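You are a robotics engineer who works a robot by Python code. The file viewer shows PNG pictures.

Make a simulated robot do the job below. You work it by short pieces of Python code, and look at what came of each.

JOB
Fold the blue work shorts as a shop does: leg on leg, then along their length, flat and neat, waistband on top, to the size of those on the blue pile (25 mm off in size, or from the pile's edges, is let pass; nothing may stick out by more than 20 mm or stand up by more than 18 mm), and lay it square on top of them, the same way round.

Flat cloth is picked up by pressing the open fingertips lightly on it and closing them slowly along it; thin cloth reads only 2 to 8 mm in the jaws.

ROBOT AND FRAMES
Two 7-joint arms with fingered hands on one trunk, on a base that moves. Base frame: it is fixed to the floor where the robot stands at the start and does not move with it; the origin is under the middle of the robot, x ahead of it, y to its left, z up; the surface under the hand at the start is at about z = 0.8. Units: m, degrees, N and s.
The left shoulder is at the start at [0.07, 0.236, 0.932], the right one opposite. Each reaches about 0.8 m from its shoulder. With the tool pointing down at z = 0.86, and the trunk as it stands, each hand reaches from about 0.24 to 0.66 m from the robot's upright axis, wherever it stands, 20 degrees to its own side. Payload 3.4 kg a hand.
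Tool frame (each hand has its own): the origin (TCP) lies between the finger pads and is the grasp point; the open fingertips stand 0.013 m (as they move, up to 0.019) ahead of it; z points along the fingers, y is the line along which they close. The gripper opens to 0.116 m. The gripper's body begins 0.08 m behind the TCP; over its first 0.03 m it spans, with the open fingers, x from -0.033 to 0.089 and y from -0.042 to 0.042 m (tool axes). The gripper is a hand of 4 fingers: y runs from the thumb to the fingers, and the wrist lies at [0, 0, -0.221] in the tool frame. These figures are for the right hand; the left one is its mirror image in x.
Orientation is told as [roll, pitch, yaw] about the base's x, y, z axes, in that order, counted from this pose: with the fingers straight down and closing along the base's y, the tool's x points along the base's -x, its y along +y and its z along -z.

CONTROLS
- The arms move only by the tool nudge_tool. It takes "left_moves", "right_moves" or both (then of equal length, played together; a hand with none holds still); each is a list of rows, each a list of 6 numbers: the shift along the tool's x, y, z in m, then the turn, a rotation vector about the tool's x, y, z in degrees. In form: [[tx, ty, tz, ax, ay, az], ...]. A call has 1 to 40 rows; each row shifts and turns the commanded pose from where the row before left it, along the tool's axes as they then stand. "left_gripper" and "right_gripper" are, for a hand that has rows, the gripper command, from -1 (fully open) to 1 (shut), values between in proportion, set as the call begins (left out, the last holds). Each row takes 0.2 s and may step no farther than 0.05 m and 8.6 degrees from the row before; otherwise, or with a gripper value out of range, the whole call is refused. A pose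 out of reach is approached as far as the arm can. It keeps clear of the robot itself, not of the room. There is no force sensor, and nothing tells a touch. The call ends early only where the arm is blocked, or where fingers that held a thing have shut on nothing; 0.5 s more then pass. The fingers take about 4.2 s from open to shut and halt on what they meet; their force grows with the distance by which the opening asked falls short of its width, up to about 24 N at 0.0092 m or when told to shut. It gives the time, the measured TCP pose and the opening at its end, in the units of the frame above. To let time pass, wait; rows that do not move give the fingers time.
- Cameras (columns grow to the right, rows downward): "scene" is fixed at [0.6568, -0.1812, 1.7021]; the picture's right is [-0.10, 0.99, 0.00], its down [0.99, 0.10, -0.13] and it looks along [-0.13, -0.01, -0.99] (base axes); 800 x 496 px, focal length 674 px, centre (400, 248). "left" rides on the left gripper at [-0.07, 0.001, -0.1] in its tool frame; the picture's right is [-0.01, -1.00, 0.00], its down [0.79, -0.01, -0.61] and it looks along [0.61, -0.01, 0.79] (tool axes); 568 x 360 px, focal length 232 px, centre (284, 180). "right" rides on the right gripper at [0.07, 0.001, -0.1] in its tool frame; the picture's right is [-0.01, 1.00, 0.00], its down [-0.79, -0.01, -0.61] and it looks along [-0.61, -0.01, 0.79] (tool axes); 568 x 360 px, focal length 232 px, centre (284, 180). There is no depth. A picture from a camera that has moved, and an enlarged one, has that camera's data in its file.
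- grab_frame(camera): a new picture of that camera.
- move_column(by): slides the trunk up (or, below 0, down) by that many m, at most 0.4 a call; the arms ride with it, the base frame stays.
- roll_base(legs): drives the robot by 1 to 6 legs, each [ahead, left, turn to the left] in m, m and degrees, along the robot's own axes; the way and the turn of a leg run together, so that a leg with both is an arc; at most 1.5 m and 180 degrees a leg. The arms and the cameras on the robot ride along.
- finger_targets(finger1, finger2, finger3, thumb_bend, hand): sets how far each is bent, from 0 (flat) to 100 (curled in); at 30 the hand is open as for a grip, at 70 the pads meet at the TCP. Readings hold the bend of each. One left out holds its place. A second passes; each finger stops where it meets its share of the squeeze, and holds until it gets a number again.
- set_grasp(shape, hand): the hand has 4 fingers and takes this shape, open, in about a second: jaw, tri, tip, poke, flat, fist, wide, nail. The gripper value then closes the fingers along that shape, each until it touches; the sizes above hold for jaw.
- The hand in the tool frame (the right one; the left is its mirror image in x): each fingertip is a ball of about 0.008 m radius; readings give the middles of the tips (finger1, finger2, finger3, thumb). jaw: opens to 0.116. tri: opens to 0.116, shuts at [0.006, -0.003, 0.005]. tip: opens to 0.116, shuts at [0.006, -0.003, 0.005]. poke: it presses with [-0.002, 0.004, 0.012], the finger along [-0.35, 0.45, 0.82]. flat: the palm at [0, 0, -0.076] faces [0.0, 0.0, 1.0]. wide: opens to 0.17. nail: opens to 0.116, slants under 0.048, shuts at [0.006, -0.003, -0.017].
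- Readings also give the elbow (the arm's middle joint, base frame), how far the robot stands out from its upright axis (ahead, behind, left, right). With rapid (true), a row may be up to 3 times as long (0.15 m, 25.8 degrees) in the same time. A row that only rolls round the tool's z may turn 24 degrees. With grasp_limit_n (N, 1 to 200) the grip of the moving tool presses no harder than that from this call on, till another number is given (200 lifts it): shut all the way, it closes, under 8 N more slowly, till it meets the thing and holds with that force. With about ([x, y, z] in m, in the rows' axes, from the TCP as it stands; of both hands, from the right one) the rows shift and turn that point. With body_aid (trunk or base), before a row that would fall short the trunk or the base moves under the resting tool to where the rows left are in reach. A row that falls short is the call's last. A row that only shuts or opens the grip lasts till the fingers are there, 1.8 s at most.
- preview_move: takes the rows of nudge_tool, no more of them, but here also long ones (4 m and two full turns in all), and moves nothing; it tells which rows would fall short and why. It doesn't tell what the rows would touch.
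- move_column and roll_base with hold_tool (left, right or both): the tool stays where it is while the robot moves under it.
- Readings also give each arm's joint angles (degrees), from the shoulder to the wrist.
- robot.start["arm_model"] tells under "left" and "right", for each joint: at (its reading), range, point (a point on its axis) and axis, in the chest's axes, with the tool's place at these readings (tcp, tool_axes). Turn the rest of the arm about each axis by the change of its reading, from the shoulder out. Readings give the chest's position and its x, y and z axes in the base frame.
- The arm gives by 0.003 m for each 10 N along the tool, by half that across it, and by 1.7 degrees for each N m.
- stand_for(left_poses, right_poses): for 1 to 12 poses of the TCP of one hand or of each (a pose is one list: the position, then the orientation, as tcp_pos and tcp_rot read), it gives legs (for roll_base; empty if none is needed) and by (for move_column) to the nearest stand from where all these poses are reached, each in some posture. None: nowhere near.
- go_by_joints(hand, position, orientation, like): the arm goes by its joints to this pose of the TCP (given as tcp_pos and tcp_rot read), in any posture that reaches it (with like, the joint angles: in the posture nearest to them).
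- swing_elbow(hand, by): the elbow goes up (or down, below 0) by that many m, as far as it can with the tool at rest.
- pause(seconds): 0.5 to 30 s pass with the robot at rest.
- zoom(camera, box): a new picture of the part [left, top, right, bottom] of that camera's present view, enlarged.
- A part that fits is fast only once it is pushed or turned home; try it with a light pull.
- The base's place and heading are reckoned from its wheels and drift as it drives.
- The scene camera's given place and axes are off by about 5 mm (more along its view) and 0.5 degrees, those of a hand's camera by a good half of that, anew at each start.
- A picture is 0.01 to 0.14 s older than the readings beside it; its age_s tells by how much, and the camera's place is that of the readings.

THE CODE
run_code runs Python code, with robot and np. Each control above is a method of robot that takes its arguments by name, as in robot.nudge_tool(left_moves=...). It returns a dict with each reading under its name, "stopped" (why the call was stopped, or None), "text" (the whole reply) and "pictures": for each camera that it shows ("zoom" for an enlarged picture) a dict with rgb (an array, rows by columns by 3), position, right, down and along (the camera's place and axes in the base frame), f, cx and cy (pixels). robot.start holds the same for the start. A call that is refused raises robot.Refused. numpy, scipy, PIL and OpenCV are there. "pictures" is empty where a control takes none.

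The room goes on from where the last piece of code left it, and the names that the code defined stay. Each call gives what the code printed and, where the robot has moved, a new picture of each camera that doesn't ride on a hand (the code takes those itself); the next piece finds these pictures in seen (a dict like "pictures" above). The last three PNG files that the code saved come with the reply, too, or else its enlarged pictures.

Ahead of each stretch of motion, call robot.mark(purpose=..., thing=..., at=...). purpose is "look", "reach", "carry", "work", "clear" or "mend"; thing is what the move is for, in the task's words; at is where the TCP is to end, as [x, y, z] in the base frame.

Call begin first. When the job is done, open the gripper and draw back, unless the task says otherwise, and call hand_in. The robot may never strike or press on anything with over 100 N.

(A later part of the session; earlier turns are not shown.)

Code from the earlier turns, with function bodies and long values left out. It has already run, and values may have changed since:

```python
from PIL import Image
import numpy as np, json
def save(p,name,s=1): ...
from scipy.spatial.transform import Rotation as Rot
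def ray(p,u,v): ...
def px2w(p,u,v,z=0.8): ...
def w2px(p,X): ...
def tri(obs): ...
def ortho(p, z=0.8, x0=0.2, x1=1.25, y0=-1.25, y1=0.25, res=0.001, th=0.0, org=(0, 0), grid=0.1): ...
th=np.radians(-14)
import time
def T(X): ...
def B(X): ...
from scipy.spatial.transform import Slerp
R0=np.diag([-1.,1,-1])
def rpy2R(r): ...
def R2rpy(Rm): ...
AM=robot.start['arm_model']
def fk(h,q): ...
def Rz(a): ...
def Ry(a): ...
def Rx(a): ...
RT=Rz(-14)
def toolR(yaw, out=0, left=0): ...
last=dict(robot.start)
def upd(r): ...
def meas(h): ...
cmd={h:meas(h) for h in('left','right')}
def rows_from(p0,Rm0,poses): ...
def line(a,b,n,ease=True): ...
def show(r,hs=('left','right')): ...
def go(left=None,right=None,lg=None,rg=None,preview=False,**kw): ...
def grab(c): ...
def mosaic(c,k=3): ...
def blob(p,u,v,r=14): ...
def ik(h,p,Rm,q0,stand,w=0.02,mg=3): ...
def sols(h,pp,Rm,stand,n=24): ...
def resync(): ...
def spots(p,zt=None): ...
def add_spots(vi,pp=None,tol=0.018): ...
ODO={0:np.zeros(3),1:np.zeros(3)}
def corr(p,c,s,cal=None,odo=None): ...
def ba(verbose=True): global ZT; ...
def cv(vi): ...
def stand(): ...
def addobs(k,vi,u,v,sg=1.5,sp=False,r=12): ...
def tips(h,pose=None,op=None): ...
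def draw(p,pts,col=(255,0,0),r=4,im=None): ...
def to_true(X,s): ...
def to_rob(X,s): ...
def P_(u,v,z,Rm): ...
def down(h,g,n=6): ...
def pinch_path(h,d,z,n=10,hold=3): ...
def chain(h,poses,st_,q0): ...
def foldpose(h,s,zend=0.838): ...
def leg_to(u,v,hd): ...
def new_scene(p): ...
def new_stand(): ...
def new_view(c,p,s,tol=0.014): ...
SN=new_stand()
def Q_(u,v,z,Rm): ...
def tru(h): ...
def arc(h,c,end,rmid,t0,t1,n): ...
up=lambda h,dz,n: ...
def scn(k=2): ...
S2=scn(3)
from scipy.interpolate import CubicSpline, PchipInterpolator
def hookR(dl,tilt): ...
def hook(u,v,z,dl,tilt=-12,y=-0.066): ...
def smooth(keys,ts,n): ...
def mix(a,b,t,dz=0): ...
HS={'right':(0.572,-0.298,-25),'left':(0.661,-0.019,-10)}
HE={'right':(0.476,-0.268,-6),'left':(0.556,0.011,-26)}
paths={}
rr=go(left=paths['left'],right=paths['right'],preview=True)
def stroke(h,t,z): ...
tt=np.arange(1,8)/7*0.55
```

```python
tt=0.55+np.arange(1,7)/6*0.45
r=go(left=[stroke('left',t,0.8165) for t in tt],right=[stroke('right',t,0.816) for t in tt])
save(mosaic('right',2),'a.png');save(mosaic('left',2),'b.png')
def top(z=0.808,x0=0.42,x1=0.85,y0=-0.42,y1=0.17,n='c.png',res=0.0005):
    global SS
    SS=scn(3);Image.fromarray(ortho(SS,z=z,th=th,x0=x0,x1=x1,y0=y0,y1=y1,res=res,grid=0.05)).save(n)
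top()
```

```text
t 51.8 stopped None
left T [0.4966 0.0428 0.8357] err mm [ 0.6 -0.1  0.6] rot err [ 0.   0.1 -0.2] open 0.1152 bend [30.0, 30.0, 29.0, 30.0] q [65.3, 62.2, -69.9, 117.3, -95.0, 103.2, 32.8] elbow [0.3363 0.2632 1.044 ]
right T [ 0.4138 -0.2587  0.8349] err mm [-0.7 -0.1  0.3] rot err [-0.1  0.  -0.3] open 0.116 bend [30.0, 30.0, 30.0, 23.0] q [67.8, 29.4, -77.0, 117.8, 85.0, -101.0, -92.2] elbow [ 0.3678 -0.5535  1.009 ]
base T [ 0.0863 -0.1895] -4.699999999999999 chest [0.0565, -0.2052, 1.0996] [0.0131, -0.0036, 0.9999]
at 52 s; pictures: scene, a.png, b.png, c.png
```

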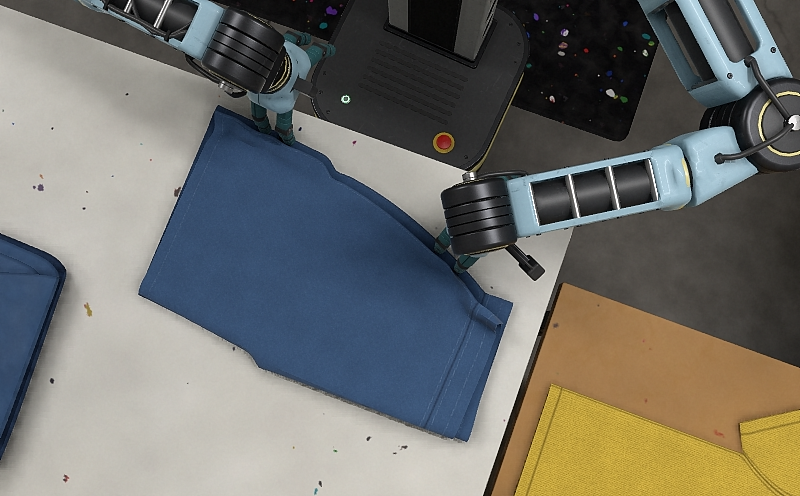

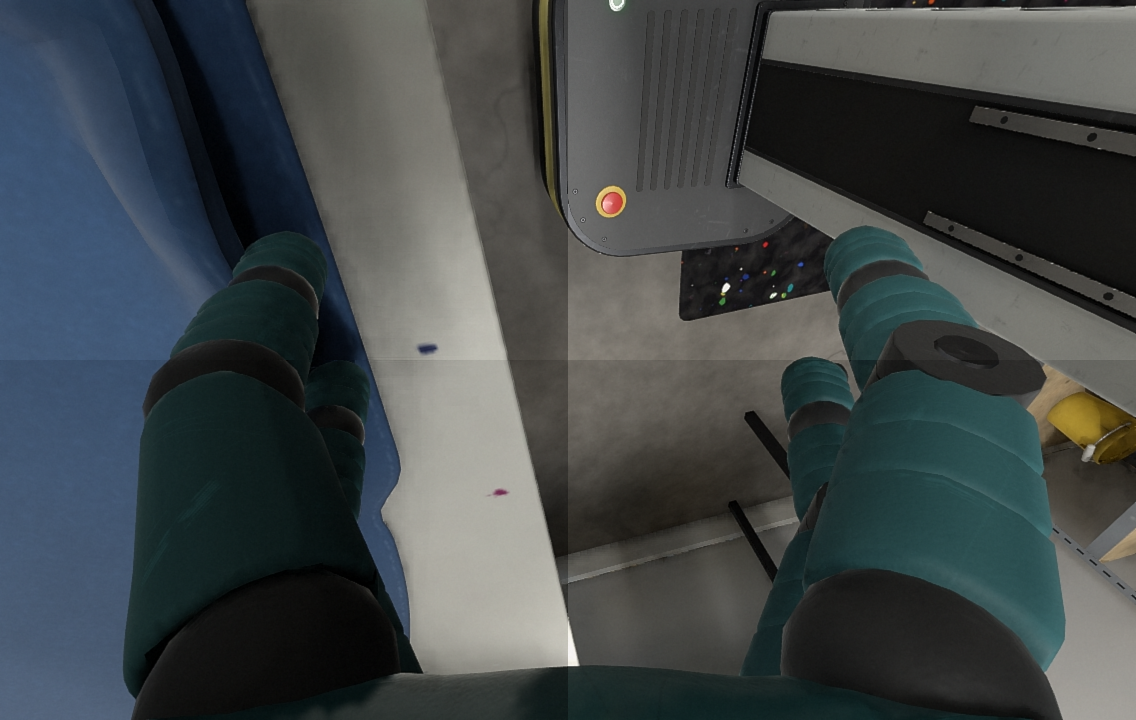

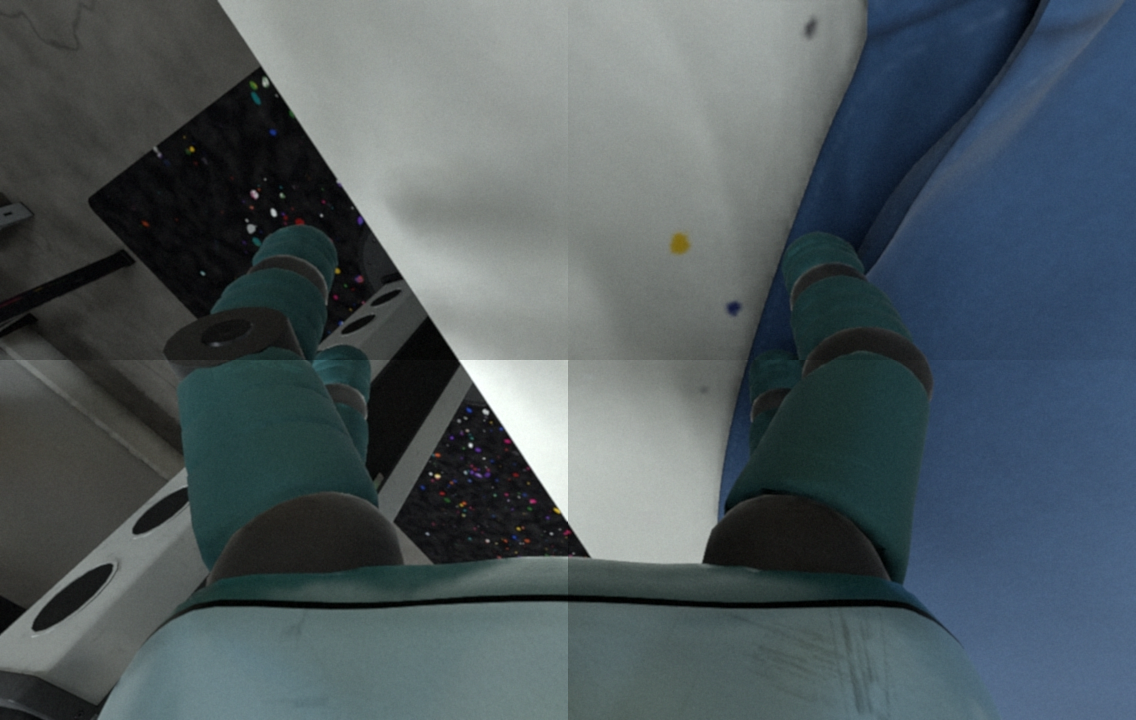

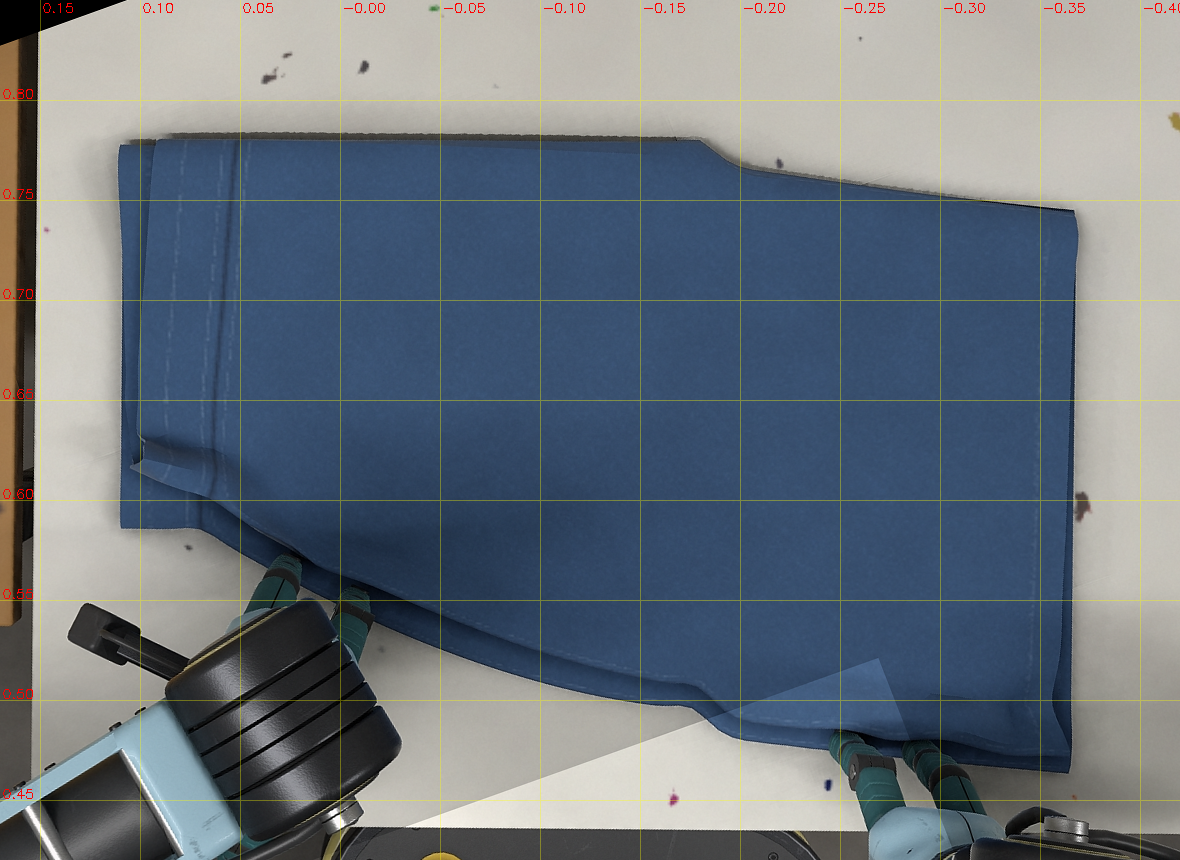

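```python
show(last)
def zs(X,half=60,n='a.png',c='scene',s=1.5):
    p=corr(grab(c),c,0 if c=='scene' else SN);u,v=w2px(p,B(X));H,W=p['rgb'].shape[:2]
    b=[max(0,u-half*1.6),max(0,v-half),min(W,u+half*1.6),min(H,v+half)]
    z=robot.zoom(camera=c,box=list(map(float,b)))['pictures']['zoom'];save(z,n,s);return corr(z,c,0 if c=='scene' else SN)
za=zs([0.61,0.08,0.81],42,'a.png');zb=zs([0.49,-0.33,0.81],42,'b.png')
for h in cmd: print(h,T(to_true(tips(h),SN)))
```

```text
t 51.8 stopped None
left T [0.4966 0.0428 0.8357] err mm [ 0.6 -0.1  0.6] rot err [ 0.   0.1 -0.2] open 0.1152 bend [30.0, 30.0, 29.0, 30.0] q [65.3, 62.2, -69.9, 117.3, -95.0, 103.2, 32.8] elbow [0.3363 0.2632 1.044 ]
right T [ 0.4138 -0.2587  0.8349] err mm [-0.7 -0.1  0.3] rot err [-0.1  0.  -0.3] open 0.116 bend [30.0, 30.0, 30.0, 23.0] q [67.8, 29.4, -77.0, 117.8, 85.0, -101.0, -92.2] elbow [ 0.3678 -0.5535  1.009 ]
base T [ 0.0863 -0.1895] -4.699999999999999 chest [0.0565, -0.2052, 1.0996] [0.0131, -0.0036, 0.9999]
left [[ 0.4483  0.0847  0.8452]
 [ 0.4322  0.0499  0.8446]
 [ 0.5492 -0.0072  0.8174]
 [ 0.5647  0.0275  0.8184]]
right [[ 0.3449 -0.2727  0.8436]
 [ 0.3495 -0.2359  0.8432]
 [ 0.4778 -0.2492  0.816 ]
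 [ 0.4731 -0.2867  0.8167]]
at 52 s; pictures: a.png, b.png
```

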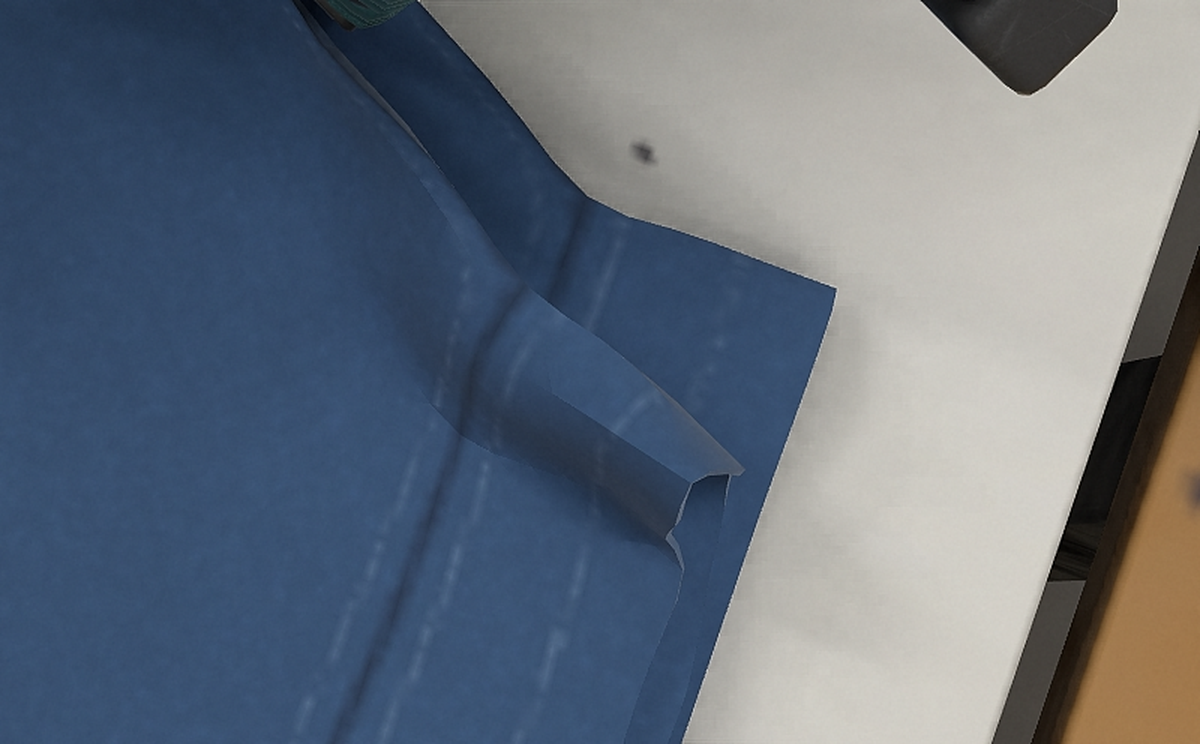

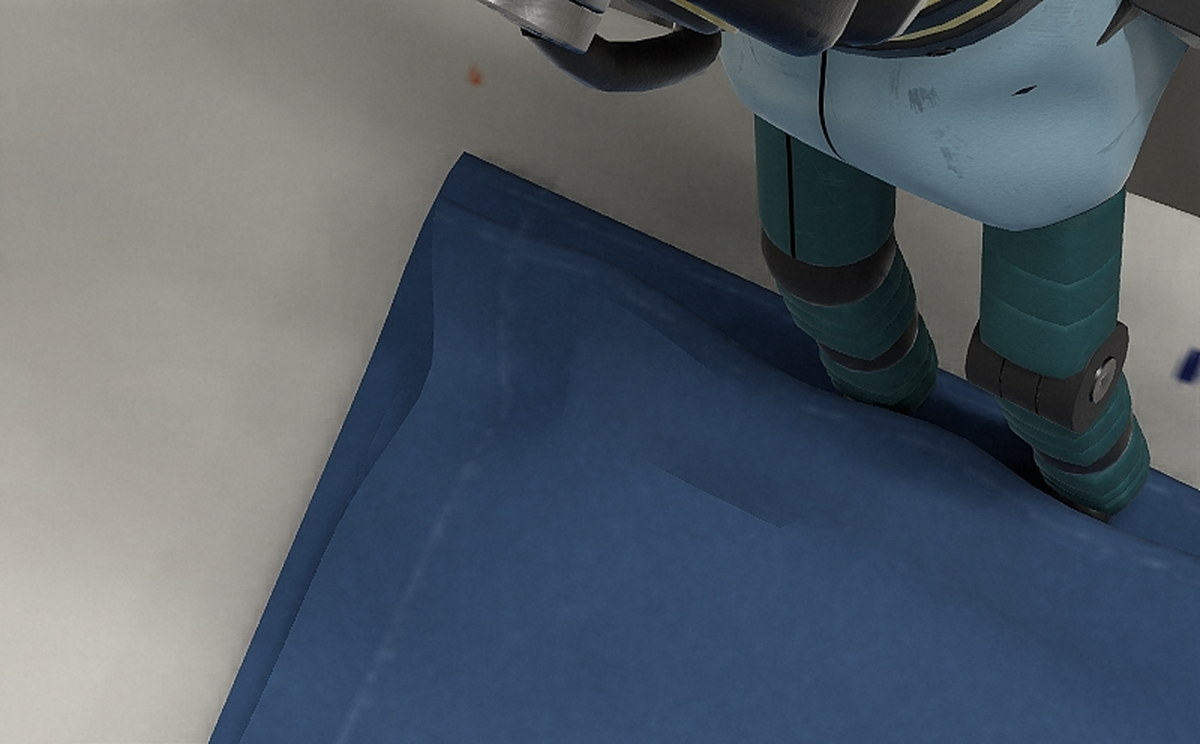

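```python
resync()
HS={'right':(0.525,-0.338,-4),'left':(0.648,0.080,-8)};HE={'right':(0.468,-0.338,-4),'left':(0.585,0.086,-8)}
paths={}
for h in cmd:
    a=cmd[h];g=stroke(h,0,0.8170);e=stroke(h,1,0.8170)
    k1=(a[0]+[0,0,0.022],mix(a,g,0.1)[1]);k2=(g[0]+[0,0,0.022],g[1])
    paths[h]=smooth([a,k1,mix(k1,k2,0.5,0.014),k2,g],[0,2,4.5,7,10],10)+[mix(g,e,t) for t in np.arange(1,8)/7]
rr=go(left=paths['left'],right=paths['right'],preview=True)
if 'every row' in rr['text']:
    robot.mark(purpose='mend',thing='curled waistband corner and hem corner of the shorts',at=list(map(float,paths['left'][-1][0])))
    r=go(left=paths['left'],right=paths['right'])
    save(mosaic('right',2),'a.png');save(mosaic('left',2),'b.png');top()
```

```text
every row is in reach
left fingertips at the last pose, as now bent (base frame): [[0.473, 0.012, 0.844], [0.459, -0.023, 0.844], [0.58, -0.07, 0.816], [0.593, -0.034, 0.817]]
right fingertips at the last pose, as now bent (base frame): [[0.248, -0.419, 0.845], [0.259, -0.382, 0.845], [0.382, -0.42, 0.817], [0.371, -0.455, 0.817]]
t 56.2 stopped None
left T [0.5183 0.0995 0.8357] err mm [0.  0.2 0.1] rot err [-0.  -0.2 -0.1] open 0.1152 bend [30.0, 30.0, 29.0, 30.0] q [63.4, 69.4, -66.7, 110.4, -92.5, 100.4, 36.8] elbow [0.3089 0.2821 1.053 ]
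right T [ 0.4076 -0.3308  0.8361] err mm [0.3 0.  0.5] rot err [0.1 0.2 0.1] open 0.116 bend [30.0, 30.0, 30.0, 23.0] q [69.3, 45.2, -77.3, 125.7, 88.1, -98.9, -101.9] elbow [ 0.3285 -0.6148  1.028 ]
base T [ 0.0863 -0.1895] -4.699999999999999 chest [0.0562, -0.2054, 1.0987] [0.0128, -0.0037, 0.9999]
at 56 s; pictures: scene, a.png, b.png, c.png
```

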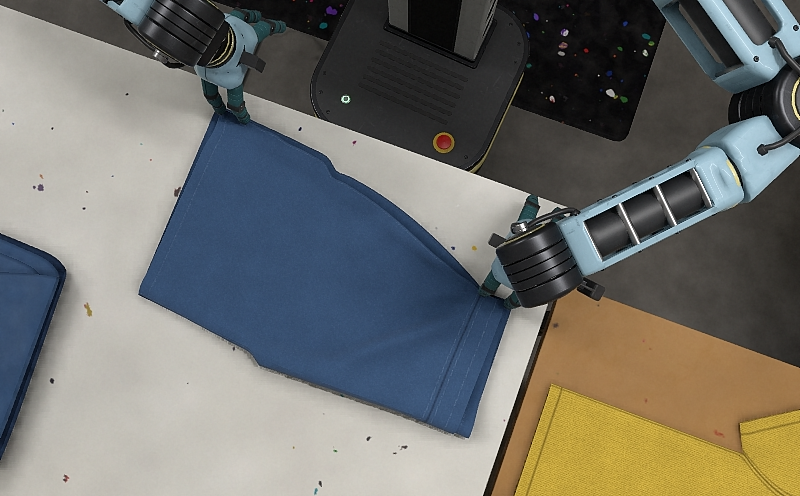

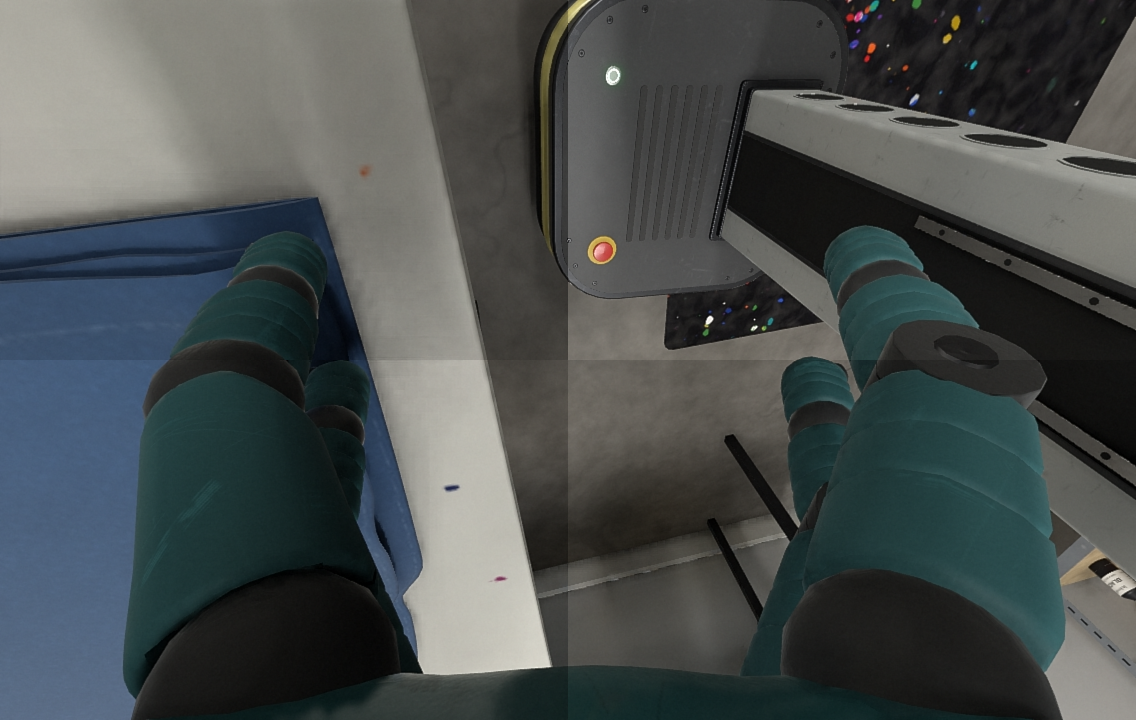

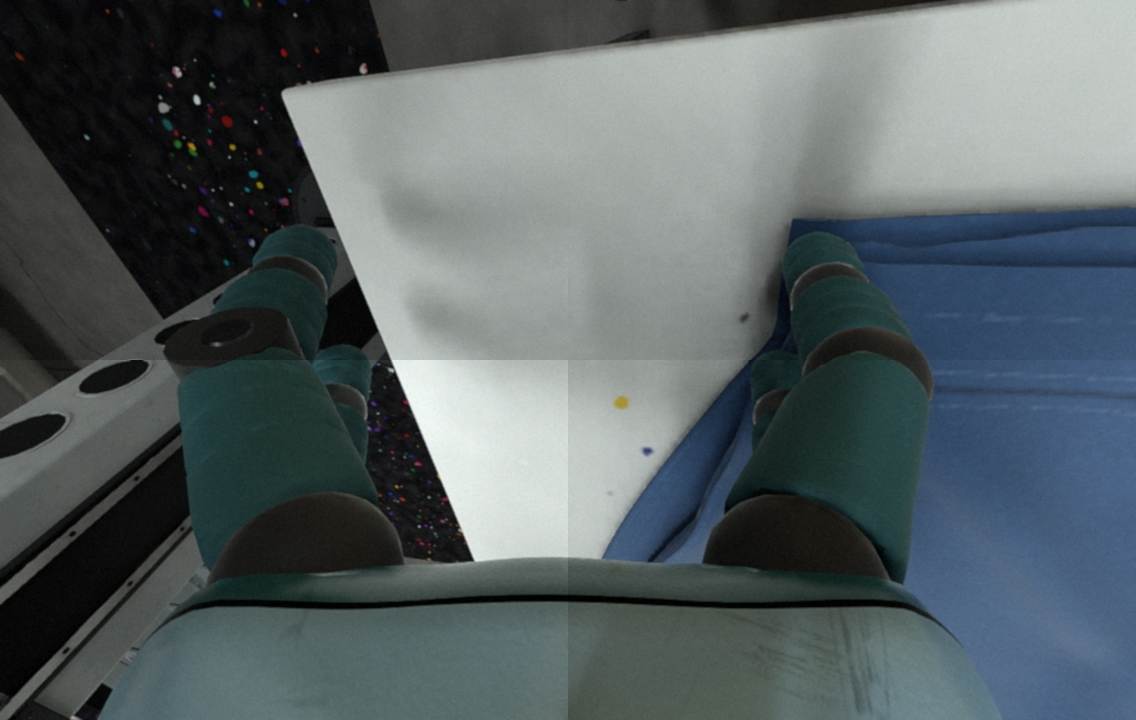

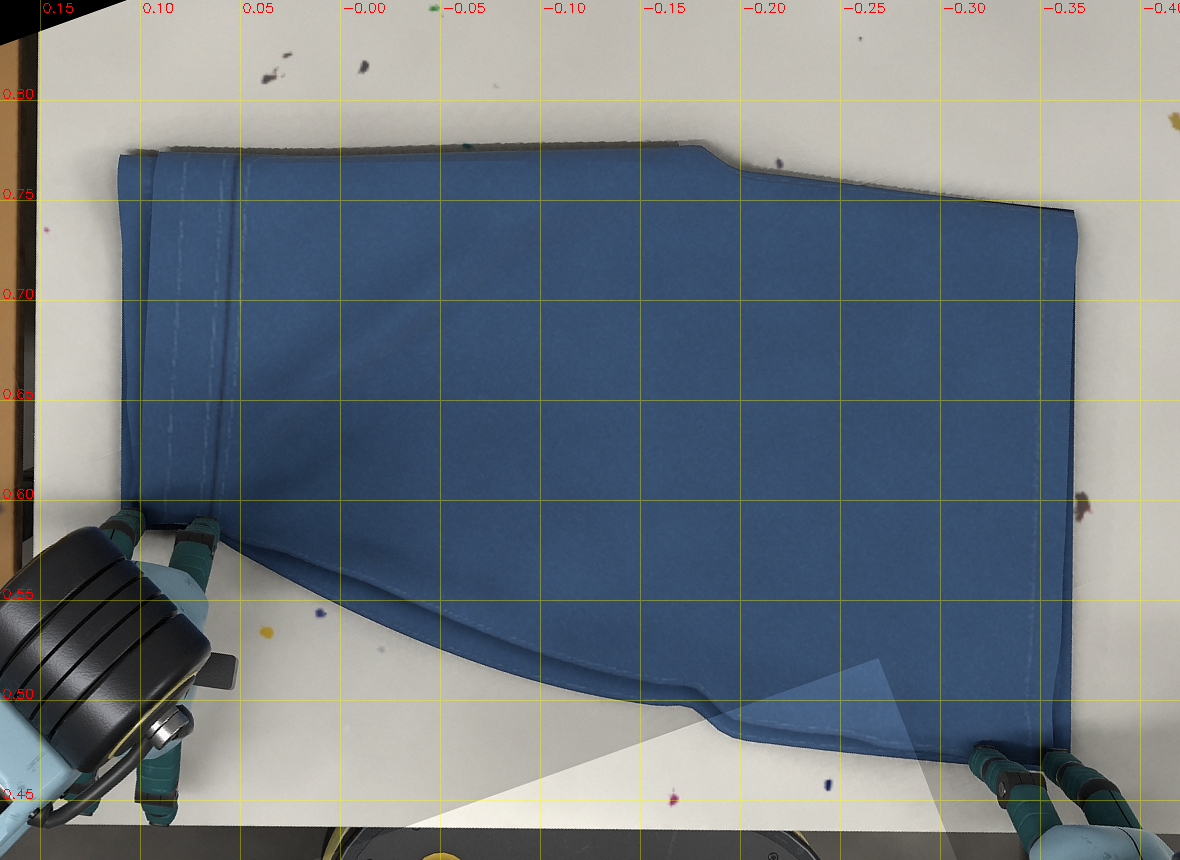

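```python
def rod(a,t):
    K=np.array([[0,-a[2],a[1]],[a[2],0,-a[0]],[-a[1],a[0],0]]);return np.eye(3)+np.sin(t)*K+(1-np.cos(t))*K@K
MD={h:dict(ax=[np.array(a)/np.linalg.norm(a) for a in AM[h]['axis']],pt=[np.array(p) for p in AM[h]['point']],at=np.array(AM[h]['at']),rg=np.array(AM[h]['range']),tcp=np.array(AM[h]['tcp']),ta=np.array(AM[h]['tool_axes']).T) for h in AM}
def fkj(h,q):
    m=MD[h];Rm=np.eye(3);t=np.zeros(3);pts=np.zeros((7,3));axs=np.zeros((7,3));d=np.radians(q-m['at'])
    for i in range(7):
        p=m['pt'][i];pts[i]=Rm@p+t;axs[i]=Rm@m['ax'][i];Ri=rod(m['ax'][i],d[i]);t=Rm@(p-Ri@p)+t;Rm=Rm@Ri
    e=Rm@m['tcp']+t
    return e,Rm@m['ta'],pts,np.vstack([np.cross(axs,e-pts).T,axs.T*0.2])
def frame(st_):
    Cb=Rz(st_[2]-14)@Ry(0.5);return B([st_[0],st_[1],0])+Cb@np.array([0,0,st_[3]]),Cb
def ikf(h,p,Rm,q,st_,it=25):
    o,Cb=frame(st_);pl=Cb.T@(p-o);Rl=Cb.T@Rm;rg=MD[h]['rg'];q=np.array(q,float);mid=rg.mean(1);hw=(rg[:,1]-rg[:,0])/2
    for k in range(it):
        e,Rc,pts,J=fkj(h,q);E=Rl@Rc.T
        w=0.5*np.array([E[2,1]-E[1,2],E[0,2]-E[2,0],E[1,0]-E[0,1]]);err=np.r_[pl-e,0.2*w]
        Jp=J.T@np.linalg.inv(J@J.T+2e-4*np.eye(6));x=(q-mid)/hw
        dq=Jp@err+((np.eye(7)-Jp@J)@(-0.12*x**5) if k<it-6 else 0)
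        dq=np.degrees(dq);dq*=min(1,20/np.abs(dq).max());q=np.clip(q+dq,rg[:,0]+1,rg[:,1]-1)
    e,Rc,pts,J=fkj(h,q)
    er=np.linalg.norm(pl-e)*1000+np.degrees(Rot.from_matrix(Rl@Rc.T).magnitude())*3
    mg=np.minimum(q-rg[:,0],rg[:,1]-q);mg[3]=min(mg[3],q[3]-22)
    return q,er,mg.min(),np.vstack([pts[1],pts[3],pts[5],e-0.1*Rc[:,2]])
def segd(a,b,c,d):
    t=np.linspace(0,1,9)[:,None];A=a+(b-a)*t;Cc=c+(d-c)*t
    return np.linalg.norm(A[:,None]-Cc[None],axis=2).min()
def clear(pl,pr):
    dm=min(segd(pl[i],pl[i+1],pr[j],pr[j+1]) for i in range(3) for j in range(3) if (i,j)!=(2,2))-0.10
    for pp in (pl,pr):
        for a,b in((pp[1],pp[2]),(pp[2],pp[3])):
            X=a+(b-a)*np.linspace(0,1,6)[:,None]
            dd=np.linalg.norm(np.maximum(0,np.abs(X-[0.02,0,-0.02])-[0.11,0.17,0.18]),axis=1).min()-0.05;dm=min(dm,dd)
    return dm
Q0={'right':np.array([80,40,-76,80,80,-92,-130.]),'left':np.array([90,45,-100,80,-85,75,35.])}
def evalst(st_,poses,verbose=False):
    q=dict(Q0);worst=99;cl=9
    for ps in poses:
        pp={}
        for h in q:
            q[h],er,mg,pp[h]=ikf(h,*ps[h],q[h],st_)
            worst=min(worst,mg if er<2 else -er)
            if verbose: print('  ',h,T(ps[h][0]).round(3),q[h].round(0),round(er,1),'elbow z',round(pp[h][1][2]+st_[3],2))
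        c=clear(pp['left'],pp['right']);cl=min(cl,c)
        if verbose: print('     clear',round(c,3))
        if worst<-15 and not verbose: break
    return worst,cl
def base_ok(st_):
    u0,v0,hd,_=st_;Q=Rz(hd)[:2,:2];d=9
    for leg in [(0.482,0.126),(0.472,-0.79),(0.585,0.195)]:
        x=Q.T@(np.array(leg)-[u0,v0]);d=min(d,np.linalg.norm(np.maximum(0,np.abs(x)-[0.17,0.13]))-0.09-0.02)
    col=max((Q@c)[0] for c in [(-0.045,0.11),(-0.045,-0.11),(-0.2,0.11),(-0.2,-0.11)])+u0
    return min(d,0.432-col)
def R2_(tilt): return RT@Rz(90)@Ry(-tilt)@Rz(90)@R0
def f2(v,z,t): return {'left':(B([0.615,v,z]),R2_(t)),'right':(B([0.746,v,z]),R2_(t))}
A2=[f2(0.086,0.815,0),f2(-0.03,0.91,12),f2(-0.16,1.0,30)]
B2=[f2(-0.16,1.0,30),f2(-0.30,0.94,45),f2(-0.395,0.845,48)]
t0=time.time();res=[]
for hd in (15,30,45,60,75):
  for u0 in (0.22,0.29,0.36):
    for v0 in (-0.15,-0.22,-0.29,-0.36,-0.43,-0.5,-0.57):
        s=(u0,v0,hd,1.10);b=base_ok(s)
        if b<0.025: continue
        res.append((s,b,evalst(s,A2),evalst(s,B2)))
print(time.time()-t0)
for s,b,a,c in res:
    if a[0]>0 or c[0]>0: print(s,round(b,2),np.round(a,2),np.round(c,2))
```

```text
1.559119462966919
at 56 s; pictures: none, as the robot has not moved
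```

```python
print(len(res),res[:6])
for h in cmd:
    print(ikf(h,*meas(h),last[h+'_joint angles'],stand())[:3],ikf(h,*meas(h),Q0[h],stand())[:3])
print(evalst((0.3,-0.29,45,1.1),A2,True))
print(evalst((0.25,-0.5,45,1.1),B2,True))
```

```text
81 [((0.22, -0.15, 15, 1.1), np.float64(0.05912617851660172), (np.float64(-163.7019943460976), np.float64(0.02585466732670985)), (np.float64(-101.87175256833767), np.float64(0.012259311457668912))), ((0.22, -0.22, 15, 1.1), np.float64(0.11000891106436657), (np.float64(-336.78803837321806), np.float64(0.13078607321323635)), (np.float64(-86.54950831250221), np.float64(0.019031968349874126))), ((0.22, -0.29, 15, 1.1), np.float64(0.16929227994312218), (np.float64(-411.5573582951613), np.float64(0.13077924160142113)), (np.float64(-77.99254553825998), np.float64(0.02099947816249488))), ((0.22, -0.36, 15, 1.1), np.float64(0.22699656722173078), (np.float64(-480.84676746543437), np.float64(0.13034192684014417)), (np.float64(-77.73494640081674), np.float64(0.021130621717216552))), ((0.22, -0.43, 15, 1.1), np.float64(0.1729556968298998), (np.float64(-551.1368187927515), np.float64(0.12988333477902536)), (np.float64(-89.85089351453006), np.float64(0.018494311401652128))), ((0.22, -0.5, 15, 1.1), np.float64(0.10534088898966502), (np.float64(-621.8961601500241), np.float64(0.12937797793392142)), (np.float64(-162.04434568277298), np.float64(0.023851940987039452)))]
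(array([ 71.0837,  69.9438, -75.3781, 108.4704, -90.5278,  98.2004,  35.6838]), np.float64(1.554098253747361e-12), np.float64(16.7995706104641)) (array([ 91.7772,  70.2801, -99.2781, 108.4781, -85.2866,  91.8   ,  35.451 ]), np.float64(6.371010119744836e-13), np.float64(23.200037806976326))
(array([  78.9523,   44.297 ,  -86.8103,  123.2452,   92.3431,  -93.0457, -102.6708]), np.float64(3.2504626603309264e-13), np.float64(20.754839419578246)) (array([  79.3216,   44.3108,  -87.1847,  123.2451,   92.5002,  -92.8035, -102.681 ]), np.float64(2.0548910565346016e-13), np.float64(20.75488110071477))
   right [0.746 0.086 0.815] [  84.    9.  -91.   55.   86.  -85. -171.] 22.5 elbow z 1.07
   left [0.615 0.086 0.815] [  91.   20. -101.   87.  -90.   79.  112.] 0.0 elbow z 1.1
     clear 0.031
   right [ 0.746 -0.03   0.91 ] [  91.   46.  -86.  106.   89.  -83. -165.] 0.0 elbow z 1.11
   left [ 0.615 -0.03   0.91 ] [ 108.    4. -101.   96.  -82.   87.  135.] 0.0 elbow z 1.18
     clear 0.031
   right [ 0.746 -0.16   1.   ] [  92.   87.  -71.  135.  103.  -75. -171.] 12.4 elbow z 1.11
   left [ 0.615 -0.16   1.   ] [133. -22. -96.  79. -65.  99. 143.] 41.9 elbow z 1.26
     clear 0.03
(np.float64(-41.90520616412532), np.float64(0.02991207912314464))
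   right [ 0.746 -0.16   1.   ] [  90.   41.  -73.   91.   87.  -77. -171.] 11.9 elbow z 1.11
   left [ 0.615 -0.16   1.   ] [ 118.   -4. -103.   78.  -85.   98.  121.] 0.0 elbow z 1.22
     clear 0.031
   right [ 0.746 -0.3    0.94 ] [  70.   83.  -69.  126.   91.  -47. -171.] 36.9 elbow z 1.09
   left [ 0.615 -0.3    0.94 ] [ 109.  -22. -103.   70.  -95.  111.  140.] 90.3 elbow z 1.17
     clear 0.031
   right [ 0.746 -0.395  0.845] [  81.  103. -104.  131.  100.  -27. -171.] 123.5 elbow z 1.1
   left [ 0.615 -0.395  0.845] [  80.  -22. -107.   59. -116.  114.  148.] 258.6 elbow z 1.05
     clear 0.059
(np.float64(-258.6346367336646), np.float64(0.030761758837264896))
at 56 s; pictures: none, as the robot has not moved
```

```python
def RV(tilt,asg): return RT@Rx(tilt)@Rz(180 if asg=='X' else 0)@R0   # tilt>0: fingers lean to +v
print(np.allclose(RV(30,'X'),R2_(30)))
def f2(v,z,t,asg,un=0.615,uf=0.746):
    n,f=(B([un,v,z]),RV(t,asg)),(B([uf,v,z]),RV(t,asg))
    return {'left':n,'right':f} if asg=='X' else {'left':f,'right':n}
SEED={('right',0):[80,40,-76,80,80,-92,-100.],('right',1):[80,40,-76,80,-100,92,30.],('left',1):[90,45,-100,80,-85,75,35.],('left',0):[90,45,-100,80,95,-75,-100.]}
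def window(asg,hd,u0,zc,z,t,br,dvs,**k):
    ok=[]
    for dv in dvs:
        ps=f2(dv,z,t,asg,**k);s=(u0,0,hd,zc);pp={};good=True
        for h in('left','right'):
            sd=np.array(SEED[(h,br[h])]);best=None
            for q7 in (sd[6],0.):
                sd[6]=q7;q,er,mg,pp[h]=ikf(h,*ps[h],sd,s,it=30)
                if er<2 and mg>4 and (q[5]>0)==(br[h]==1): best=q;break
            if best is None: good=False;break
        if good and clear(pp['left'],pp['right'])>0.02: ok.append(dv)
    return (round(min(ok),2),round(max(ok),2)) if ok else None
dvs=np.arange(-0.5,0.66,0.05);t0=time.time()
for asg,hds,brs in (('X',(0,15,30,45),[{'left':1,'right':0},{'left':1,'right':1}]),('Y',(-45,-30,-15,0),[{'left':1,'right':0},{'left':0,'right':0}])):
  for br in brs:
    for hd in hds:
      for u0,zc in ((0.2,1.1),(0.3,1.1),(0.3,1.22)):
        print(asg,br,hd,u0,zc,[window(asg,hd,u0,zc,z,t,br,dvs) for z,t in((0.815,0),(1.0,20),(0.845,45))])
print(time.time()-t0)
```

```text
True
X {'left': 1, 'right': 0} 0 0.2 1.1 [None, None, None]
X {'left': 1, 'right': 0} 0 0.3 1.1 [None, None, None]
X {'left': 1, 'right': 0} 0 0.3 1.22 [None, None, None]
X {'left': 1, 'right': 0} 15 0.2 1.1 [None, None, None]
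X {'left': 1, 'right': 0} 15 0.3 1.1 [(np.float64(0.25), np.float64(0.25)), None, (np.float64(0.35), np.float64(0.35))]
X {'left': 1, 'right': 0} 15 0.3 1.22 [(np.float64(0.1), np.float64(0.2)), None, (np.float64(0.3), np.float64(0.3))]
X {'left': 1, 'right': 0} 30 0.2 1.1 [(np.float64(0.05), np.float64(0.2)), (np.float64(0.25), np.float64(0.3)), (np.float64(0.25), np.float64(0.3))]
X {'left': 1, 'right': 0} 30 0.3 1.1 [None, None, (np.float64(0.25), np.float64(0.35))]
X {'left': 1, 'right': 0} 30 0.3 1.22 [(np.float64(0.3), np.float64(0.3)), None, (np.float64(0.2), np.float64(0.35))]
X {'left': 1, 'right': 0} 45 0.2 1.1 [(np.float64(0.35), np.float64(0.35)), None, None]
X {'left': 1, 'right': 0} 45 0.3 1.1 [(np.float64(0.15), np.float64(0.25)), (np.float64(0.2), np.float64(0.3)), (np.float64(0.25), np.float64(0.45))]
X {'left': 1, 'right': 0} 45 0.3 1.22 [(np.float64(0.1), np.float64(0.2)), (np.float64(0.2), np.float64(0.35)), (np.float64(0.25), np.float64(0.45))]
X {'left': 1, 'right': 1} 0 0.2 1.1 [None, None, None]
X {'left': 1, 'right': 1} 0 0.3 1.1 [None, None, None]
X {'left': 1, 'right': 1} 0 0.3 1.22 [None, None, None]
X {'left': 1, 'right': 1} 15 0.2 1.1 [None, None, None]
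X {'left': 1, 'right': 1} 15 0.3 1.1 [(np.float64(0.15), np.float64(0.25)), (np.float64(-0.0), np.float64(0.3)), (np.float64(0.35), np.float64(0.4))]
X {'left': 1, 'right': 1} 15 0.3 1.22 [(np.float64(0.1), np.float64(0.2)), (np.float64(0.25), np.float64(0.3)), (np.float64(0.3), np.float64(0.35))]
X {'left': 1, 'right': 1} 30 0.2 1.1 [(np.float64(0.05), np.float64(0.25)), (np.float64(0.15), np.float64(0.3)), (np.float64(0.25), np.float64(0.35))]
X {'left': 1, 'right': 1} 30 0.3 1.1 [(np.float64(-0.0), np.float64(0.3)), (np.float64(0.1), np.float64(0.4)), (np.float64(0.2), np.float64(0.45))]
X {'left': 1, 'right': 1} 30 0.3 1.22 [(np.float64(-0.0), np.float64(0.3)), (np.float64(0.1), np.float64(0.4)), (np.float64(0.2), np.float64(0.45))]
X {'left': 1, 'right': 1} 45 0.2 1.1 [(np.float64(0.2), np.float64(0.35)), (np.float64(0.3), np.float64(0.4)), (np.float64(0.4), np.float64(0.5))]
X {'left': 1, 'right': 1} 45 0.3 1.1 [(np.float64(0.1), np.float64(0.4)), (np.float64(0.15), np.float64(0.45)), (np.float64(0.25), np.float64(0.55))]
X {'left': 1, 'right': 1} 45 0.3 1.22 [(np.float64(0.1), np.float64(0.35)), (np.float64(0.15), np.float64(0.45)), (np.float64(0.25), np.float64(0.5))]
Y {'left': 1, 'right': 0} -45 0.2 1.1 [(np.float64(-0.35), np.float64(-0.2)), (np.float64(-0.2), np.float64(-0.15)), (np.float64(-0.1), np.float64(-0.05))]
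Y {'left': 1, 'right': 0} -45 0.3 1.1 [(np.float64(-0.4), np.float64(-0.1)), (np.float64(-0.25), np.float64(-0.1)), (np.float64(-0.15), np.float64(-0.0))]
Y {'left': 1, 'right': 0} -45 0.3 1.22 [(np.float64(-0.35), np.float64(-0.1)), (np.float64(-0.3), np.float64(-0.0)), (np.float64(-0.2), np.float64(0.1))]
Y {'left': 1, 'right': 0} -30 0.2 1.1 [(np.float64(-0.25), np.float64(-0.05)), (np.float64(-0.1), np.float64(-0.0)), (np.float64(-0.05), np.float64(0.1))]
Y {'left': 1, 'right': 0} -30 0.3 1.1 [(np.float64(-0.3), np.float64(-0.0)), (np.float64(-0.2), np.float64(-0.0)), (np.float64(-0.1), np.float64(0.1))]
Y {'left': 1, 'right': 0} -30 0.3 1.22 [(np.float64(-0.3), np.float64(-0.0)), (np.float64(-0.25), np.float64(0.05)), (np.float64(-0.1), np.float64(0.15))]
Y {'left': 1, 'right': 0} -15 0.2 1.1 [None, None, None]
Y {'left': 1, 'right': 0} -15 0.3 1.1 [(np.float64(-0.25), np.float64(0.1)), (np.float64(-0.15), np.float64(0.15)), (np.float64(-0.0), np.float64(0.25))]
Y {'left': 1, 'right': 0} -15 0.3 1.22 [(np.float64(-0.2), np.float64(0.1)), (np.float64(-0.15), np.float64(0.15)), (np.float64(-0.05), np.float64(0.25))]
Y {'left': 1, 'right': 0} 0 0.2 1.1 [None, None, None]
Y {'left': 1, 'right': 0} 0 0.3 1.1 [(np.float64(-0.15), np.float64(0.1)), (np.float64(-0.0), np.float64(-0.0)), (np.float64(0.05), np.float64(0.25))]
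Y {'left': 1, 'right': 0} 0 0.3 1.22 [(np.float64(-0.1), np.float64(0.1)), (np.float64(-0.05), np.float64(0.15)), (np.float64(0.05), np.float64(0.3))]
Y {'left': 0, 'right': 0} -45 0.2 1.1 [(np.float64(-0.35), np.float64(-0.35)), None, None]
Y {'left': 0, 'right': 0} -45 0.3 1.1 [(np.float64(-0.25), np.float64(-0.1)), None, None]
Y {'left': 0, 'right': 0} -45 0.3 1.22 [(np.float64(-0.25), np.float64(-0.1)), (np.float64(-0.2), np.float64(-0.05)), (np.float64(-0.05), np.float64(0.1))]
Y {'left': 0, 'right': 0} -30 0.2 1.1 [(np.float64(-0.25), np.float64(-0.05)), (np.float64(-0.1), np.float64(-0.0)), None]
Y {'left': 0, 'right': 0} -30 0.3 1.1 [None, None, None]
Y {'left': 0, 'right': 0} -30 0.3 1.22 [None, None, None]
Y {'left': 0, 'right': 0} -15 0.2 1.1 [None, None, None]
Y {'left': 0, 'right': 0} -15 0.3 1.1 [(np.float64(-0.25), np.float64(0.1)), (np.float64(-0.15), np.float64(0.15)), None]
Y {'left': 0, 'right': 0} -15 0.3 1.22 [(np.float64(0.1), np.float64(0.1)), None, None]
Y {'left': 0, 'right': 0} 0 0.2 1.1 [None, None, None]
Y {'left': 0, 'right': 0} 0 0.3 1.1 [(np.float64(-0.15), np.float64(0.1)), None, (np.float64(0.1), np.float64(0.25))]
Y {'left': 0, 'right': 0} 0 0.3 1.22 [(np.float64(-0.1), np.float64(0.05)), (np.float64(-0.05), np.float64(0.15)), None]
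38.287023067474365
at 56 s; pictures: none, as the robot has not moved
```

```python
def fy(v,z,t,un,uf): return f2(v,z,t,'Y',un,uf)
H2=[fy(-0.344,0.815,0,0.50,0.712),fy(-0.25,0.89,-5,0.50,0.712),fy(-0.175,0.95,-12,0.50,0.712),fy(-0.08,0.89,-20,0.50,0.712),fy(-0.015,0.84,-25,0.50,0.712)]
H2b=[fy(-0.015,0.84,-25,0.50,0.712),fy(0.05,0.84,-10,0.50,0.712)]
K3=[fy(-0.16,0.82,25,0.539,0.736),fy(-0.2,0.95,15,0.539,0.736),fy(-0.25,1.12,0,0.539,0.736)]
Q0={'right':np.array([70,45,-76,110,85,-92,-30.]),'left':np.array([90,45,-100,80,-85,85,-40.])}
t0=time.time();res=[]
for hd in (-60,-50,-40,-30,-20):
  for u0 in (0.08,0.13,0.18,0.23,0.28):
    for v0 in (-0.2,-0.13,-0.07,-0.02,0.03,0.08,0.14):
      for zc in (1.1,1.2):
        s=(u0,v0,hd,zc);b=base_ok(s)
        if b<0.025: continue
        res.append((s,b,evalst(s,H2),evalst(s,H2b),evalst(s,K3)))
print(time.time()-t0)
res.sort(key=lambda x:-min(x[2][0],x[3][0]+10,x[4][0]+10))
for s,b,a,c,d in res[:14]: print(s,round(b,2),np.round(a,2),np.round(c,2),np.round(d,2))
evalst(res[0][0],H2+H2b[1:]+K3,True)
```

```text
12.598283052444458
(0.13, 0.08, -40, 1.1) 0.04 [-88.06   0.08] [-101.22    0.1 ] [-33.79   0.06]
(0.13, 0.03, -30, 1.1) 0.05 [-91.5    0.07] [-76.57   0.09] [-40.46   0.05]
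(0.13, -0.02, -20, 1.1) 0.06 [-94.35   0.07] [-57.3    0.07] [-48.71   0.05]
(0.13, 0.08, -40, 1.2) 0.04 [-106.36    0.08] [-117.08    0.1 ] [-52.17   0.06]
(0.13, 0.03, -30, 1.2) 0.05 [-109.45    0.07] [-92.11   0.1 ] [-58.25   0.06]
(0.13, 0.14, -50, 1.1) 0.04 [-95.26   0.08] [-120.48    0.12] [-37.64   0.06]
(0.23, -0.07, -20, 1.2) 0.03 [-111.37    0.12] [-105.77    0.07] [15.81  0.08]
(0.23, -0.07, -20, 1.1) 0.03 [-112.05    0.04] [-109.63    0.06] [6.38 0.07]
(0.13, -0.02, -20, 1.2) 0.06 [-113.14    0.08] [-74.63   0.08] [-66.51   0.05]
(0.18, -0.07, -20, 1.1) 0.05 [-107.36    0.12] [-128.29    0.06] [-22.89   0.05]
(0.18, -0.02, -30, 1.1) 0.04 [-23.75   0.08] [-128.83    0.08] [-14.03   0.04]
(0.18, 0.03, -40, 1.1) 0.03 [-22.78   0.09] [-131.64    0.09] [-7.07  0.05]
(0.18, 0.03, -40, 1.2) 0.03 [-40.37   0.09] [-132.45    0.09] [14.81  0.08]
(0.18, -0.02, -30, 1.2) 0.04 [-42.17   0.08] [-134.37    0.09] [9.79 0.07]
   right [ 0.5   -0.344  0.815] [ 80.  20. -85.  71.  80. -88. -79.] 0.0 elbow z 1.05
   left [ 0.712 -0.344  0.815] [ 86.  -4. -98.  23. -85.  77. -23.] 88.1 elbow z 1.07
     clear 0.079
   right [ 0.5  -0.25  0.89] [ 93.  14. -91.  84.  88. -93. -60.] 0.0 elbow z 1.11
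   left [ 0.712 -0.25   0.89 ] [ 93.   4. -93.  26. -84.  86. -28.] 0.0 elbow z 1.11
     clear 0.078
   right [ 0.5   -0.175  0.95 ] [107.   2. -95.  85.  98. -95. -49.] 0.0 elbow z 1.18
   left [ 0.712 -0.175  0.95 ] [ 99.  34. -91.  70. -82.  84. -14.] 0.0 elbow z 1.14
     clear 0.1
   right [ 0.5  -0.08  0.89] [ 104.  -17. -101.   79.   94.  -95.  -36.] 0.0 elbow z 1.15
   left [ 0.712 -0.08   0.89 ] [ 90.  61. -89.  97. -85.  71. -15.] 0.0 elbow z 1.1
     clear 0.1
   right [ 0.5   -0.015  0.84 ] [  88.  -22.  -99.   68.   78. -104.  -32.] 103.1 elbow z 1.08
   left [ 0.712 -0.015  0.84 ] [ 78.  76. -86. 105. -85.  60. -24.] 0.0 elbow z 1.08
     clear 0.1
   right [0.5  0.05 0.84] [ 84. -22. -94.  67.  80. -96. -31.] 117.8 elbow z 1.07
   left [0.712 0.05  0.84 ] [ 79.  78. -84. 107. -90.  76. -22.] 0.0 elbow z 1.09
     clear 0.103
   right [ 0.539 -0.16   0.82 ] [ 75.   6. -81.  66.  96. -83. -73.] 0.0 elbow z 1.03
   left [ 0.736 -0.16   0.82 ] [  85.    2.  -95.   23. -100.  101.  -30.] 33.7 elbow z 1.07
     clear 0.058
   right [ 0.539 -0.2    0.95 ] [ 93.   7. -82.  66. 103. -94. -69.] 0.0 elbow z 1.12
   left [ 0.736 -0.2    0.95 ] [ 98.  -8. -93.   3. -96. 105. -41.] 34.2 elbow z 1.13
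     clear 0.04
   right [ 0.539 -0.25   1.12 ] [ 118.   -6.  -87.   38.  108. -111.  -82.] 0.0 elbow z 1.23
   left [ 0.736 -0.25   1.12 ] [113.   3. -85.  23. -88. 107. -29.] 71.9 elbow z 1.21
     clear 0.055
at 56 s; pictures: none, as the robot has not moved
```

```python
UN,UF=0.503,0.708
H2=[fy(-0.344,0.815,0,UN,UF),fy(-0.25,0.88,0,UN,UF),fy(-0.175,0.94,0,UN,UF),fy(-0.08,0.885,0,UN,UF),fy(-0.015,0.83,3,UN,UF)]
K3=[fy(-0.16,0.82,20,0.539,0.733),fy(-0.17,0.92,5,0.539,0.733)]
t0=time.time();res=[]
for hd in (-40,-34,-28,-22,-16):
  for u0 in (0.18,0.20,0.22,0.24,0.26,0.28):
    for v0 in (-0.16,-0.13,-0.10,-0.07,-0.04,-0.01):
      for zc in (1.1,1.17):
        s=(u0,v0,hd,zc);b=base_ok(s)
        if b<0.02: continue
        res.append((s,b,evalst(s,H2),evalst(s,K3)))
print(time.time()-t0)
res.sort(key=lambda x:-min(x[2][0],x[3][0]))
for s,b,a,d in res[:12]: print(s,round(b,3),np.round(a,2),np.round(d,2))
evalst(res[0][0],H2+K3,True)
```

```text
15.4981050491333
(0.24, -0.04, -28, 1.17) 0.02 [9.6  0.04] [24.83  0.09]
(0.24, -0.04, -28, 1.1) 0.02 [9.51 0.03] [20.24  0.09]
(0.22, -0.04, -28, 1.1) 0.03 [9.07 0.05] [19.92  0.09]
(0.24, -0.07, -22, 1.1) 0.032 [8.99 0.04] [20.43  0.09]
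(0.26, -0.07, -22, 1.17) 0.025 [8.66 0.02] [19.57  0.09]
(0.22, -0.07, -22, 1.1) 0.04 [7.15 0.06] [20.1   0.09]
(0.26, -0.07, -22, 1.1) 0.025 [6.89 0.02] [17.57  0.09]
(0.24, -0.07, -22, 1.17) 0.032 [6.03 0.04] [23.99  0.09]
(0.26, -0.04, -34, 1.17) 0.022 [5.89 0.  ] [25.44  0.09]
(0.26, -0.1, -16, 1.17) 0.038 [5.43 0.02] [17.35  0.09]
(0.24, -0.1, -16, 1.1) 0.044 [5.31 0.04] [18.46  0.09]
(0.24, -0.04, -34, 1.17) 0.033 [5.13 0.02] [25.35  0.09]
   right [ 0.503 -0.344  0.815] [ 65.  49. -88. 121.  66. -84. -45.] 0.0 elbow z 1.08
   left [ 0.708 -0.344  0.815] [ 78. -13. -97.  32. -93.  77. -15.] 0.0 elbow z 1.11
     clear 0.092
   right [ 0.503 -0.25   0.88 ] [ 77.  35. -91. 127.  76. -90. -26.] 0.0 elbow z 1.11
   left [ 0.708 -0.25   0.88 ] [ 87.  17. -98.  79. -91.  81.   1.] 0.0 elbow z 1.15
     clear 0.105
   right [ 0.503 -0.175  0.94 ] [ 91.  19. -92. 124.  90. -88. -13.] 0.0 elbow z 1.17
   left [ 0.708 -0.175  0.94 ] [ 96.  33. -97.  99. -86.  85.   3.] 0.0 elbow z 1.19
     clear 0.105
   right [ 0.503 -0.08   0.885] [  88.   -2. -100.  112.   84.  -82.   -3.] 0.0 elbow z 1.15
   left [ 0.708 -0.08   0.885] [  89.   52. -100.  115.  -95.   80.    1.] 0.0 elbow z 1.16
     clear 0.061
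   right [ 0.503 -0.015  0.83 ] [  76.  -13. -103.  100.   74.  -80.   -2.] 0.0 elbow z 1.1
   left [ 0.708 -0.015  0.83 ] [  80.   62. -100.  118. -104.   78.   -4.] 0.0 elbow z 1.14
     clear 0.036
   right [ 0.539 -0.16   0.82 ] [ 71.  26. -97. 112.  78. -66. -33.] 0.0 elbow z 1.08
   left [ 0.733 -0.16   0.82 ] [  82.   16. -104.   72.  -94.   92.   -5.] 0.0 elbow z 1.13
     clear 0.091
   right [ 0.539 -0.17   0.92 ] [ 88.  19. -93. 117.  88. -83. -20.] 0.0 elbow z 1.16
   left [ 0.733 -0.17   0.92 ] [ 94.  30. -99.  90. -87.  88.  -2.] 0.0 elbow z 1.18
     clear 0.093
at 56 s; pictures: none, as the robot has not moved
```

```python
SA=(0.235,-0.07,-23,1.10)
def equiv(pose,sf):
    s=stand();Q=Rz(s[2]-sf[2]);o0=B([s[0],s[1],0]);o1=B([sf[0],sf[1],0])
    return (o0+Q@(pose[0]-o1)+[0,0,s[3]-sf[3]],Q@pose[1])
resync()
UH={'right':0.503,'left':0.708}
def HY(h,v,z,t,u=None): return Q_(u or UH[h],v,z,RV(t,'Y'))
keys=[(-0.345,0.87,4),(-0.345,0.814,4),(-0.322,0.814,9),(-0.25,0.885,3),(-0.17,0.94,0),(-0.085,0.89,0),(-0.01,0.829,0)]
paths={}
for h in cmd:
    a=cmd[h];g=equiv(HY(h,*keys[0]),SA)
    k1=(a[0]+[0,0,0.035],mix(a,g,0.06)[1])
    paths[h]=smooth([a,k1,mix(k1,g,0.5,0.025),g],[0,2.5,10,18],18)
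    print(h,T(g[0]))
full={h:paths[h]+[equiv(HY(h,*k),SA) for k in keys[1:]]+[equiv(HY(h,-0.15,0.87,15,u={'right':0.539,'left':0.733}[h]),SA),equiv(HY(h,-0.15,0.82,25,u={'right':0.539,'left':0.733}[h]),SA)] for h in cmd}
rr=go(left=full['left'],right=full['right'],preview=True)
s=stand()
for t in np.linspace(0,1,6): print(round(base_ok(tuple(np.array(s)+(np.array(SA)-s)*t)),3))
print(leg_to(*SA[:3]))
```

```text
left [ 0.6222 -0.2943  0.8687]
right [ 0.4285 -0.3616  0.8687]
right hand would fall short: row 24 (row 24: the arm would meet the robot's body; short by 0.033 m and 0.0 degrees; another posture of the arm reaches the last pose; with body_aid the robot looks for a place from which the rows are in reach)
left fingertips at the last pose, as now bent (base frame): [[0.554, -0.176, 0.841], [0.516, -0.179, 0.841], [0.527, -0.3, 0.786], [0.565, -0.295, 0.787]]
right fingertips at the last pose, as now bent (base frame): [[0.322, -0.197, 0.841], [0.36, -0.194, 0.841], [0.371, -0.313, 0.786], [0.334, -0.317, 0.786]]
0.184
0.149
0.117
0.087
0.06
0.037
[0.11623341486376061, 0.15230972880730806, -18.3]
at 56 s; pictures: scene
```

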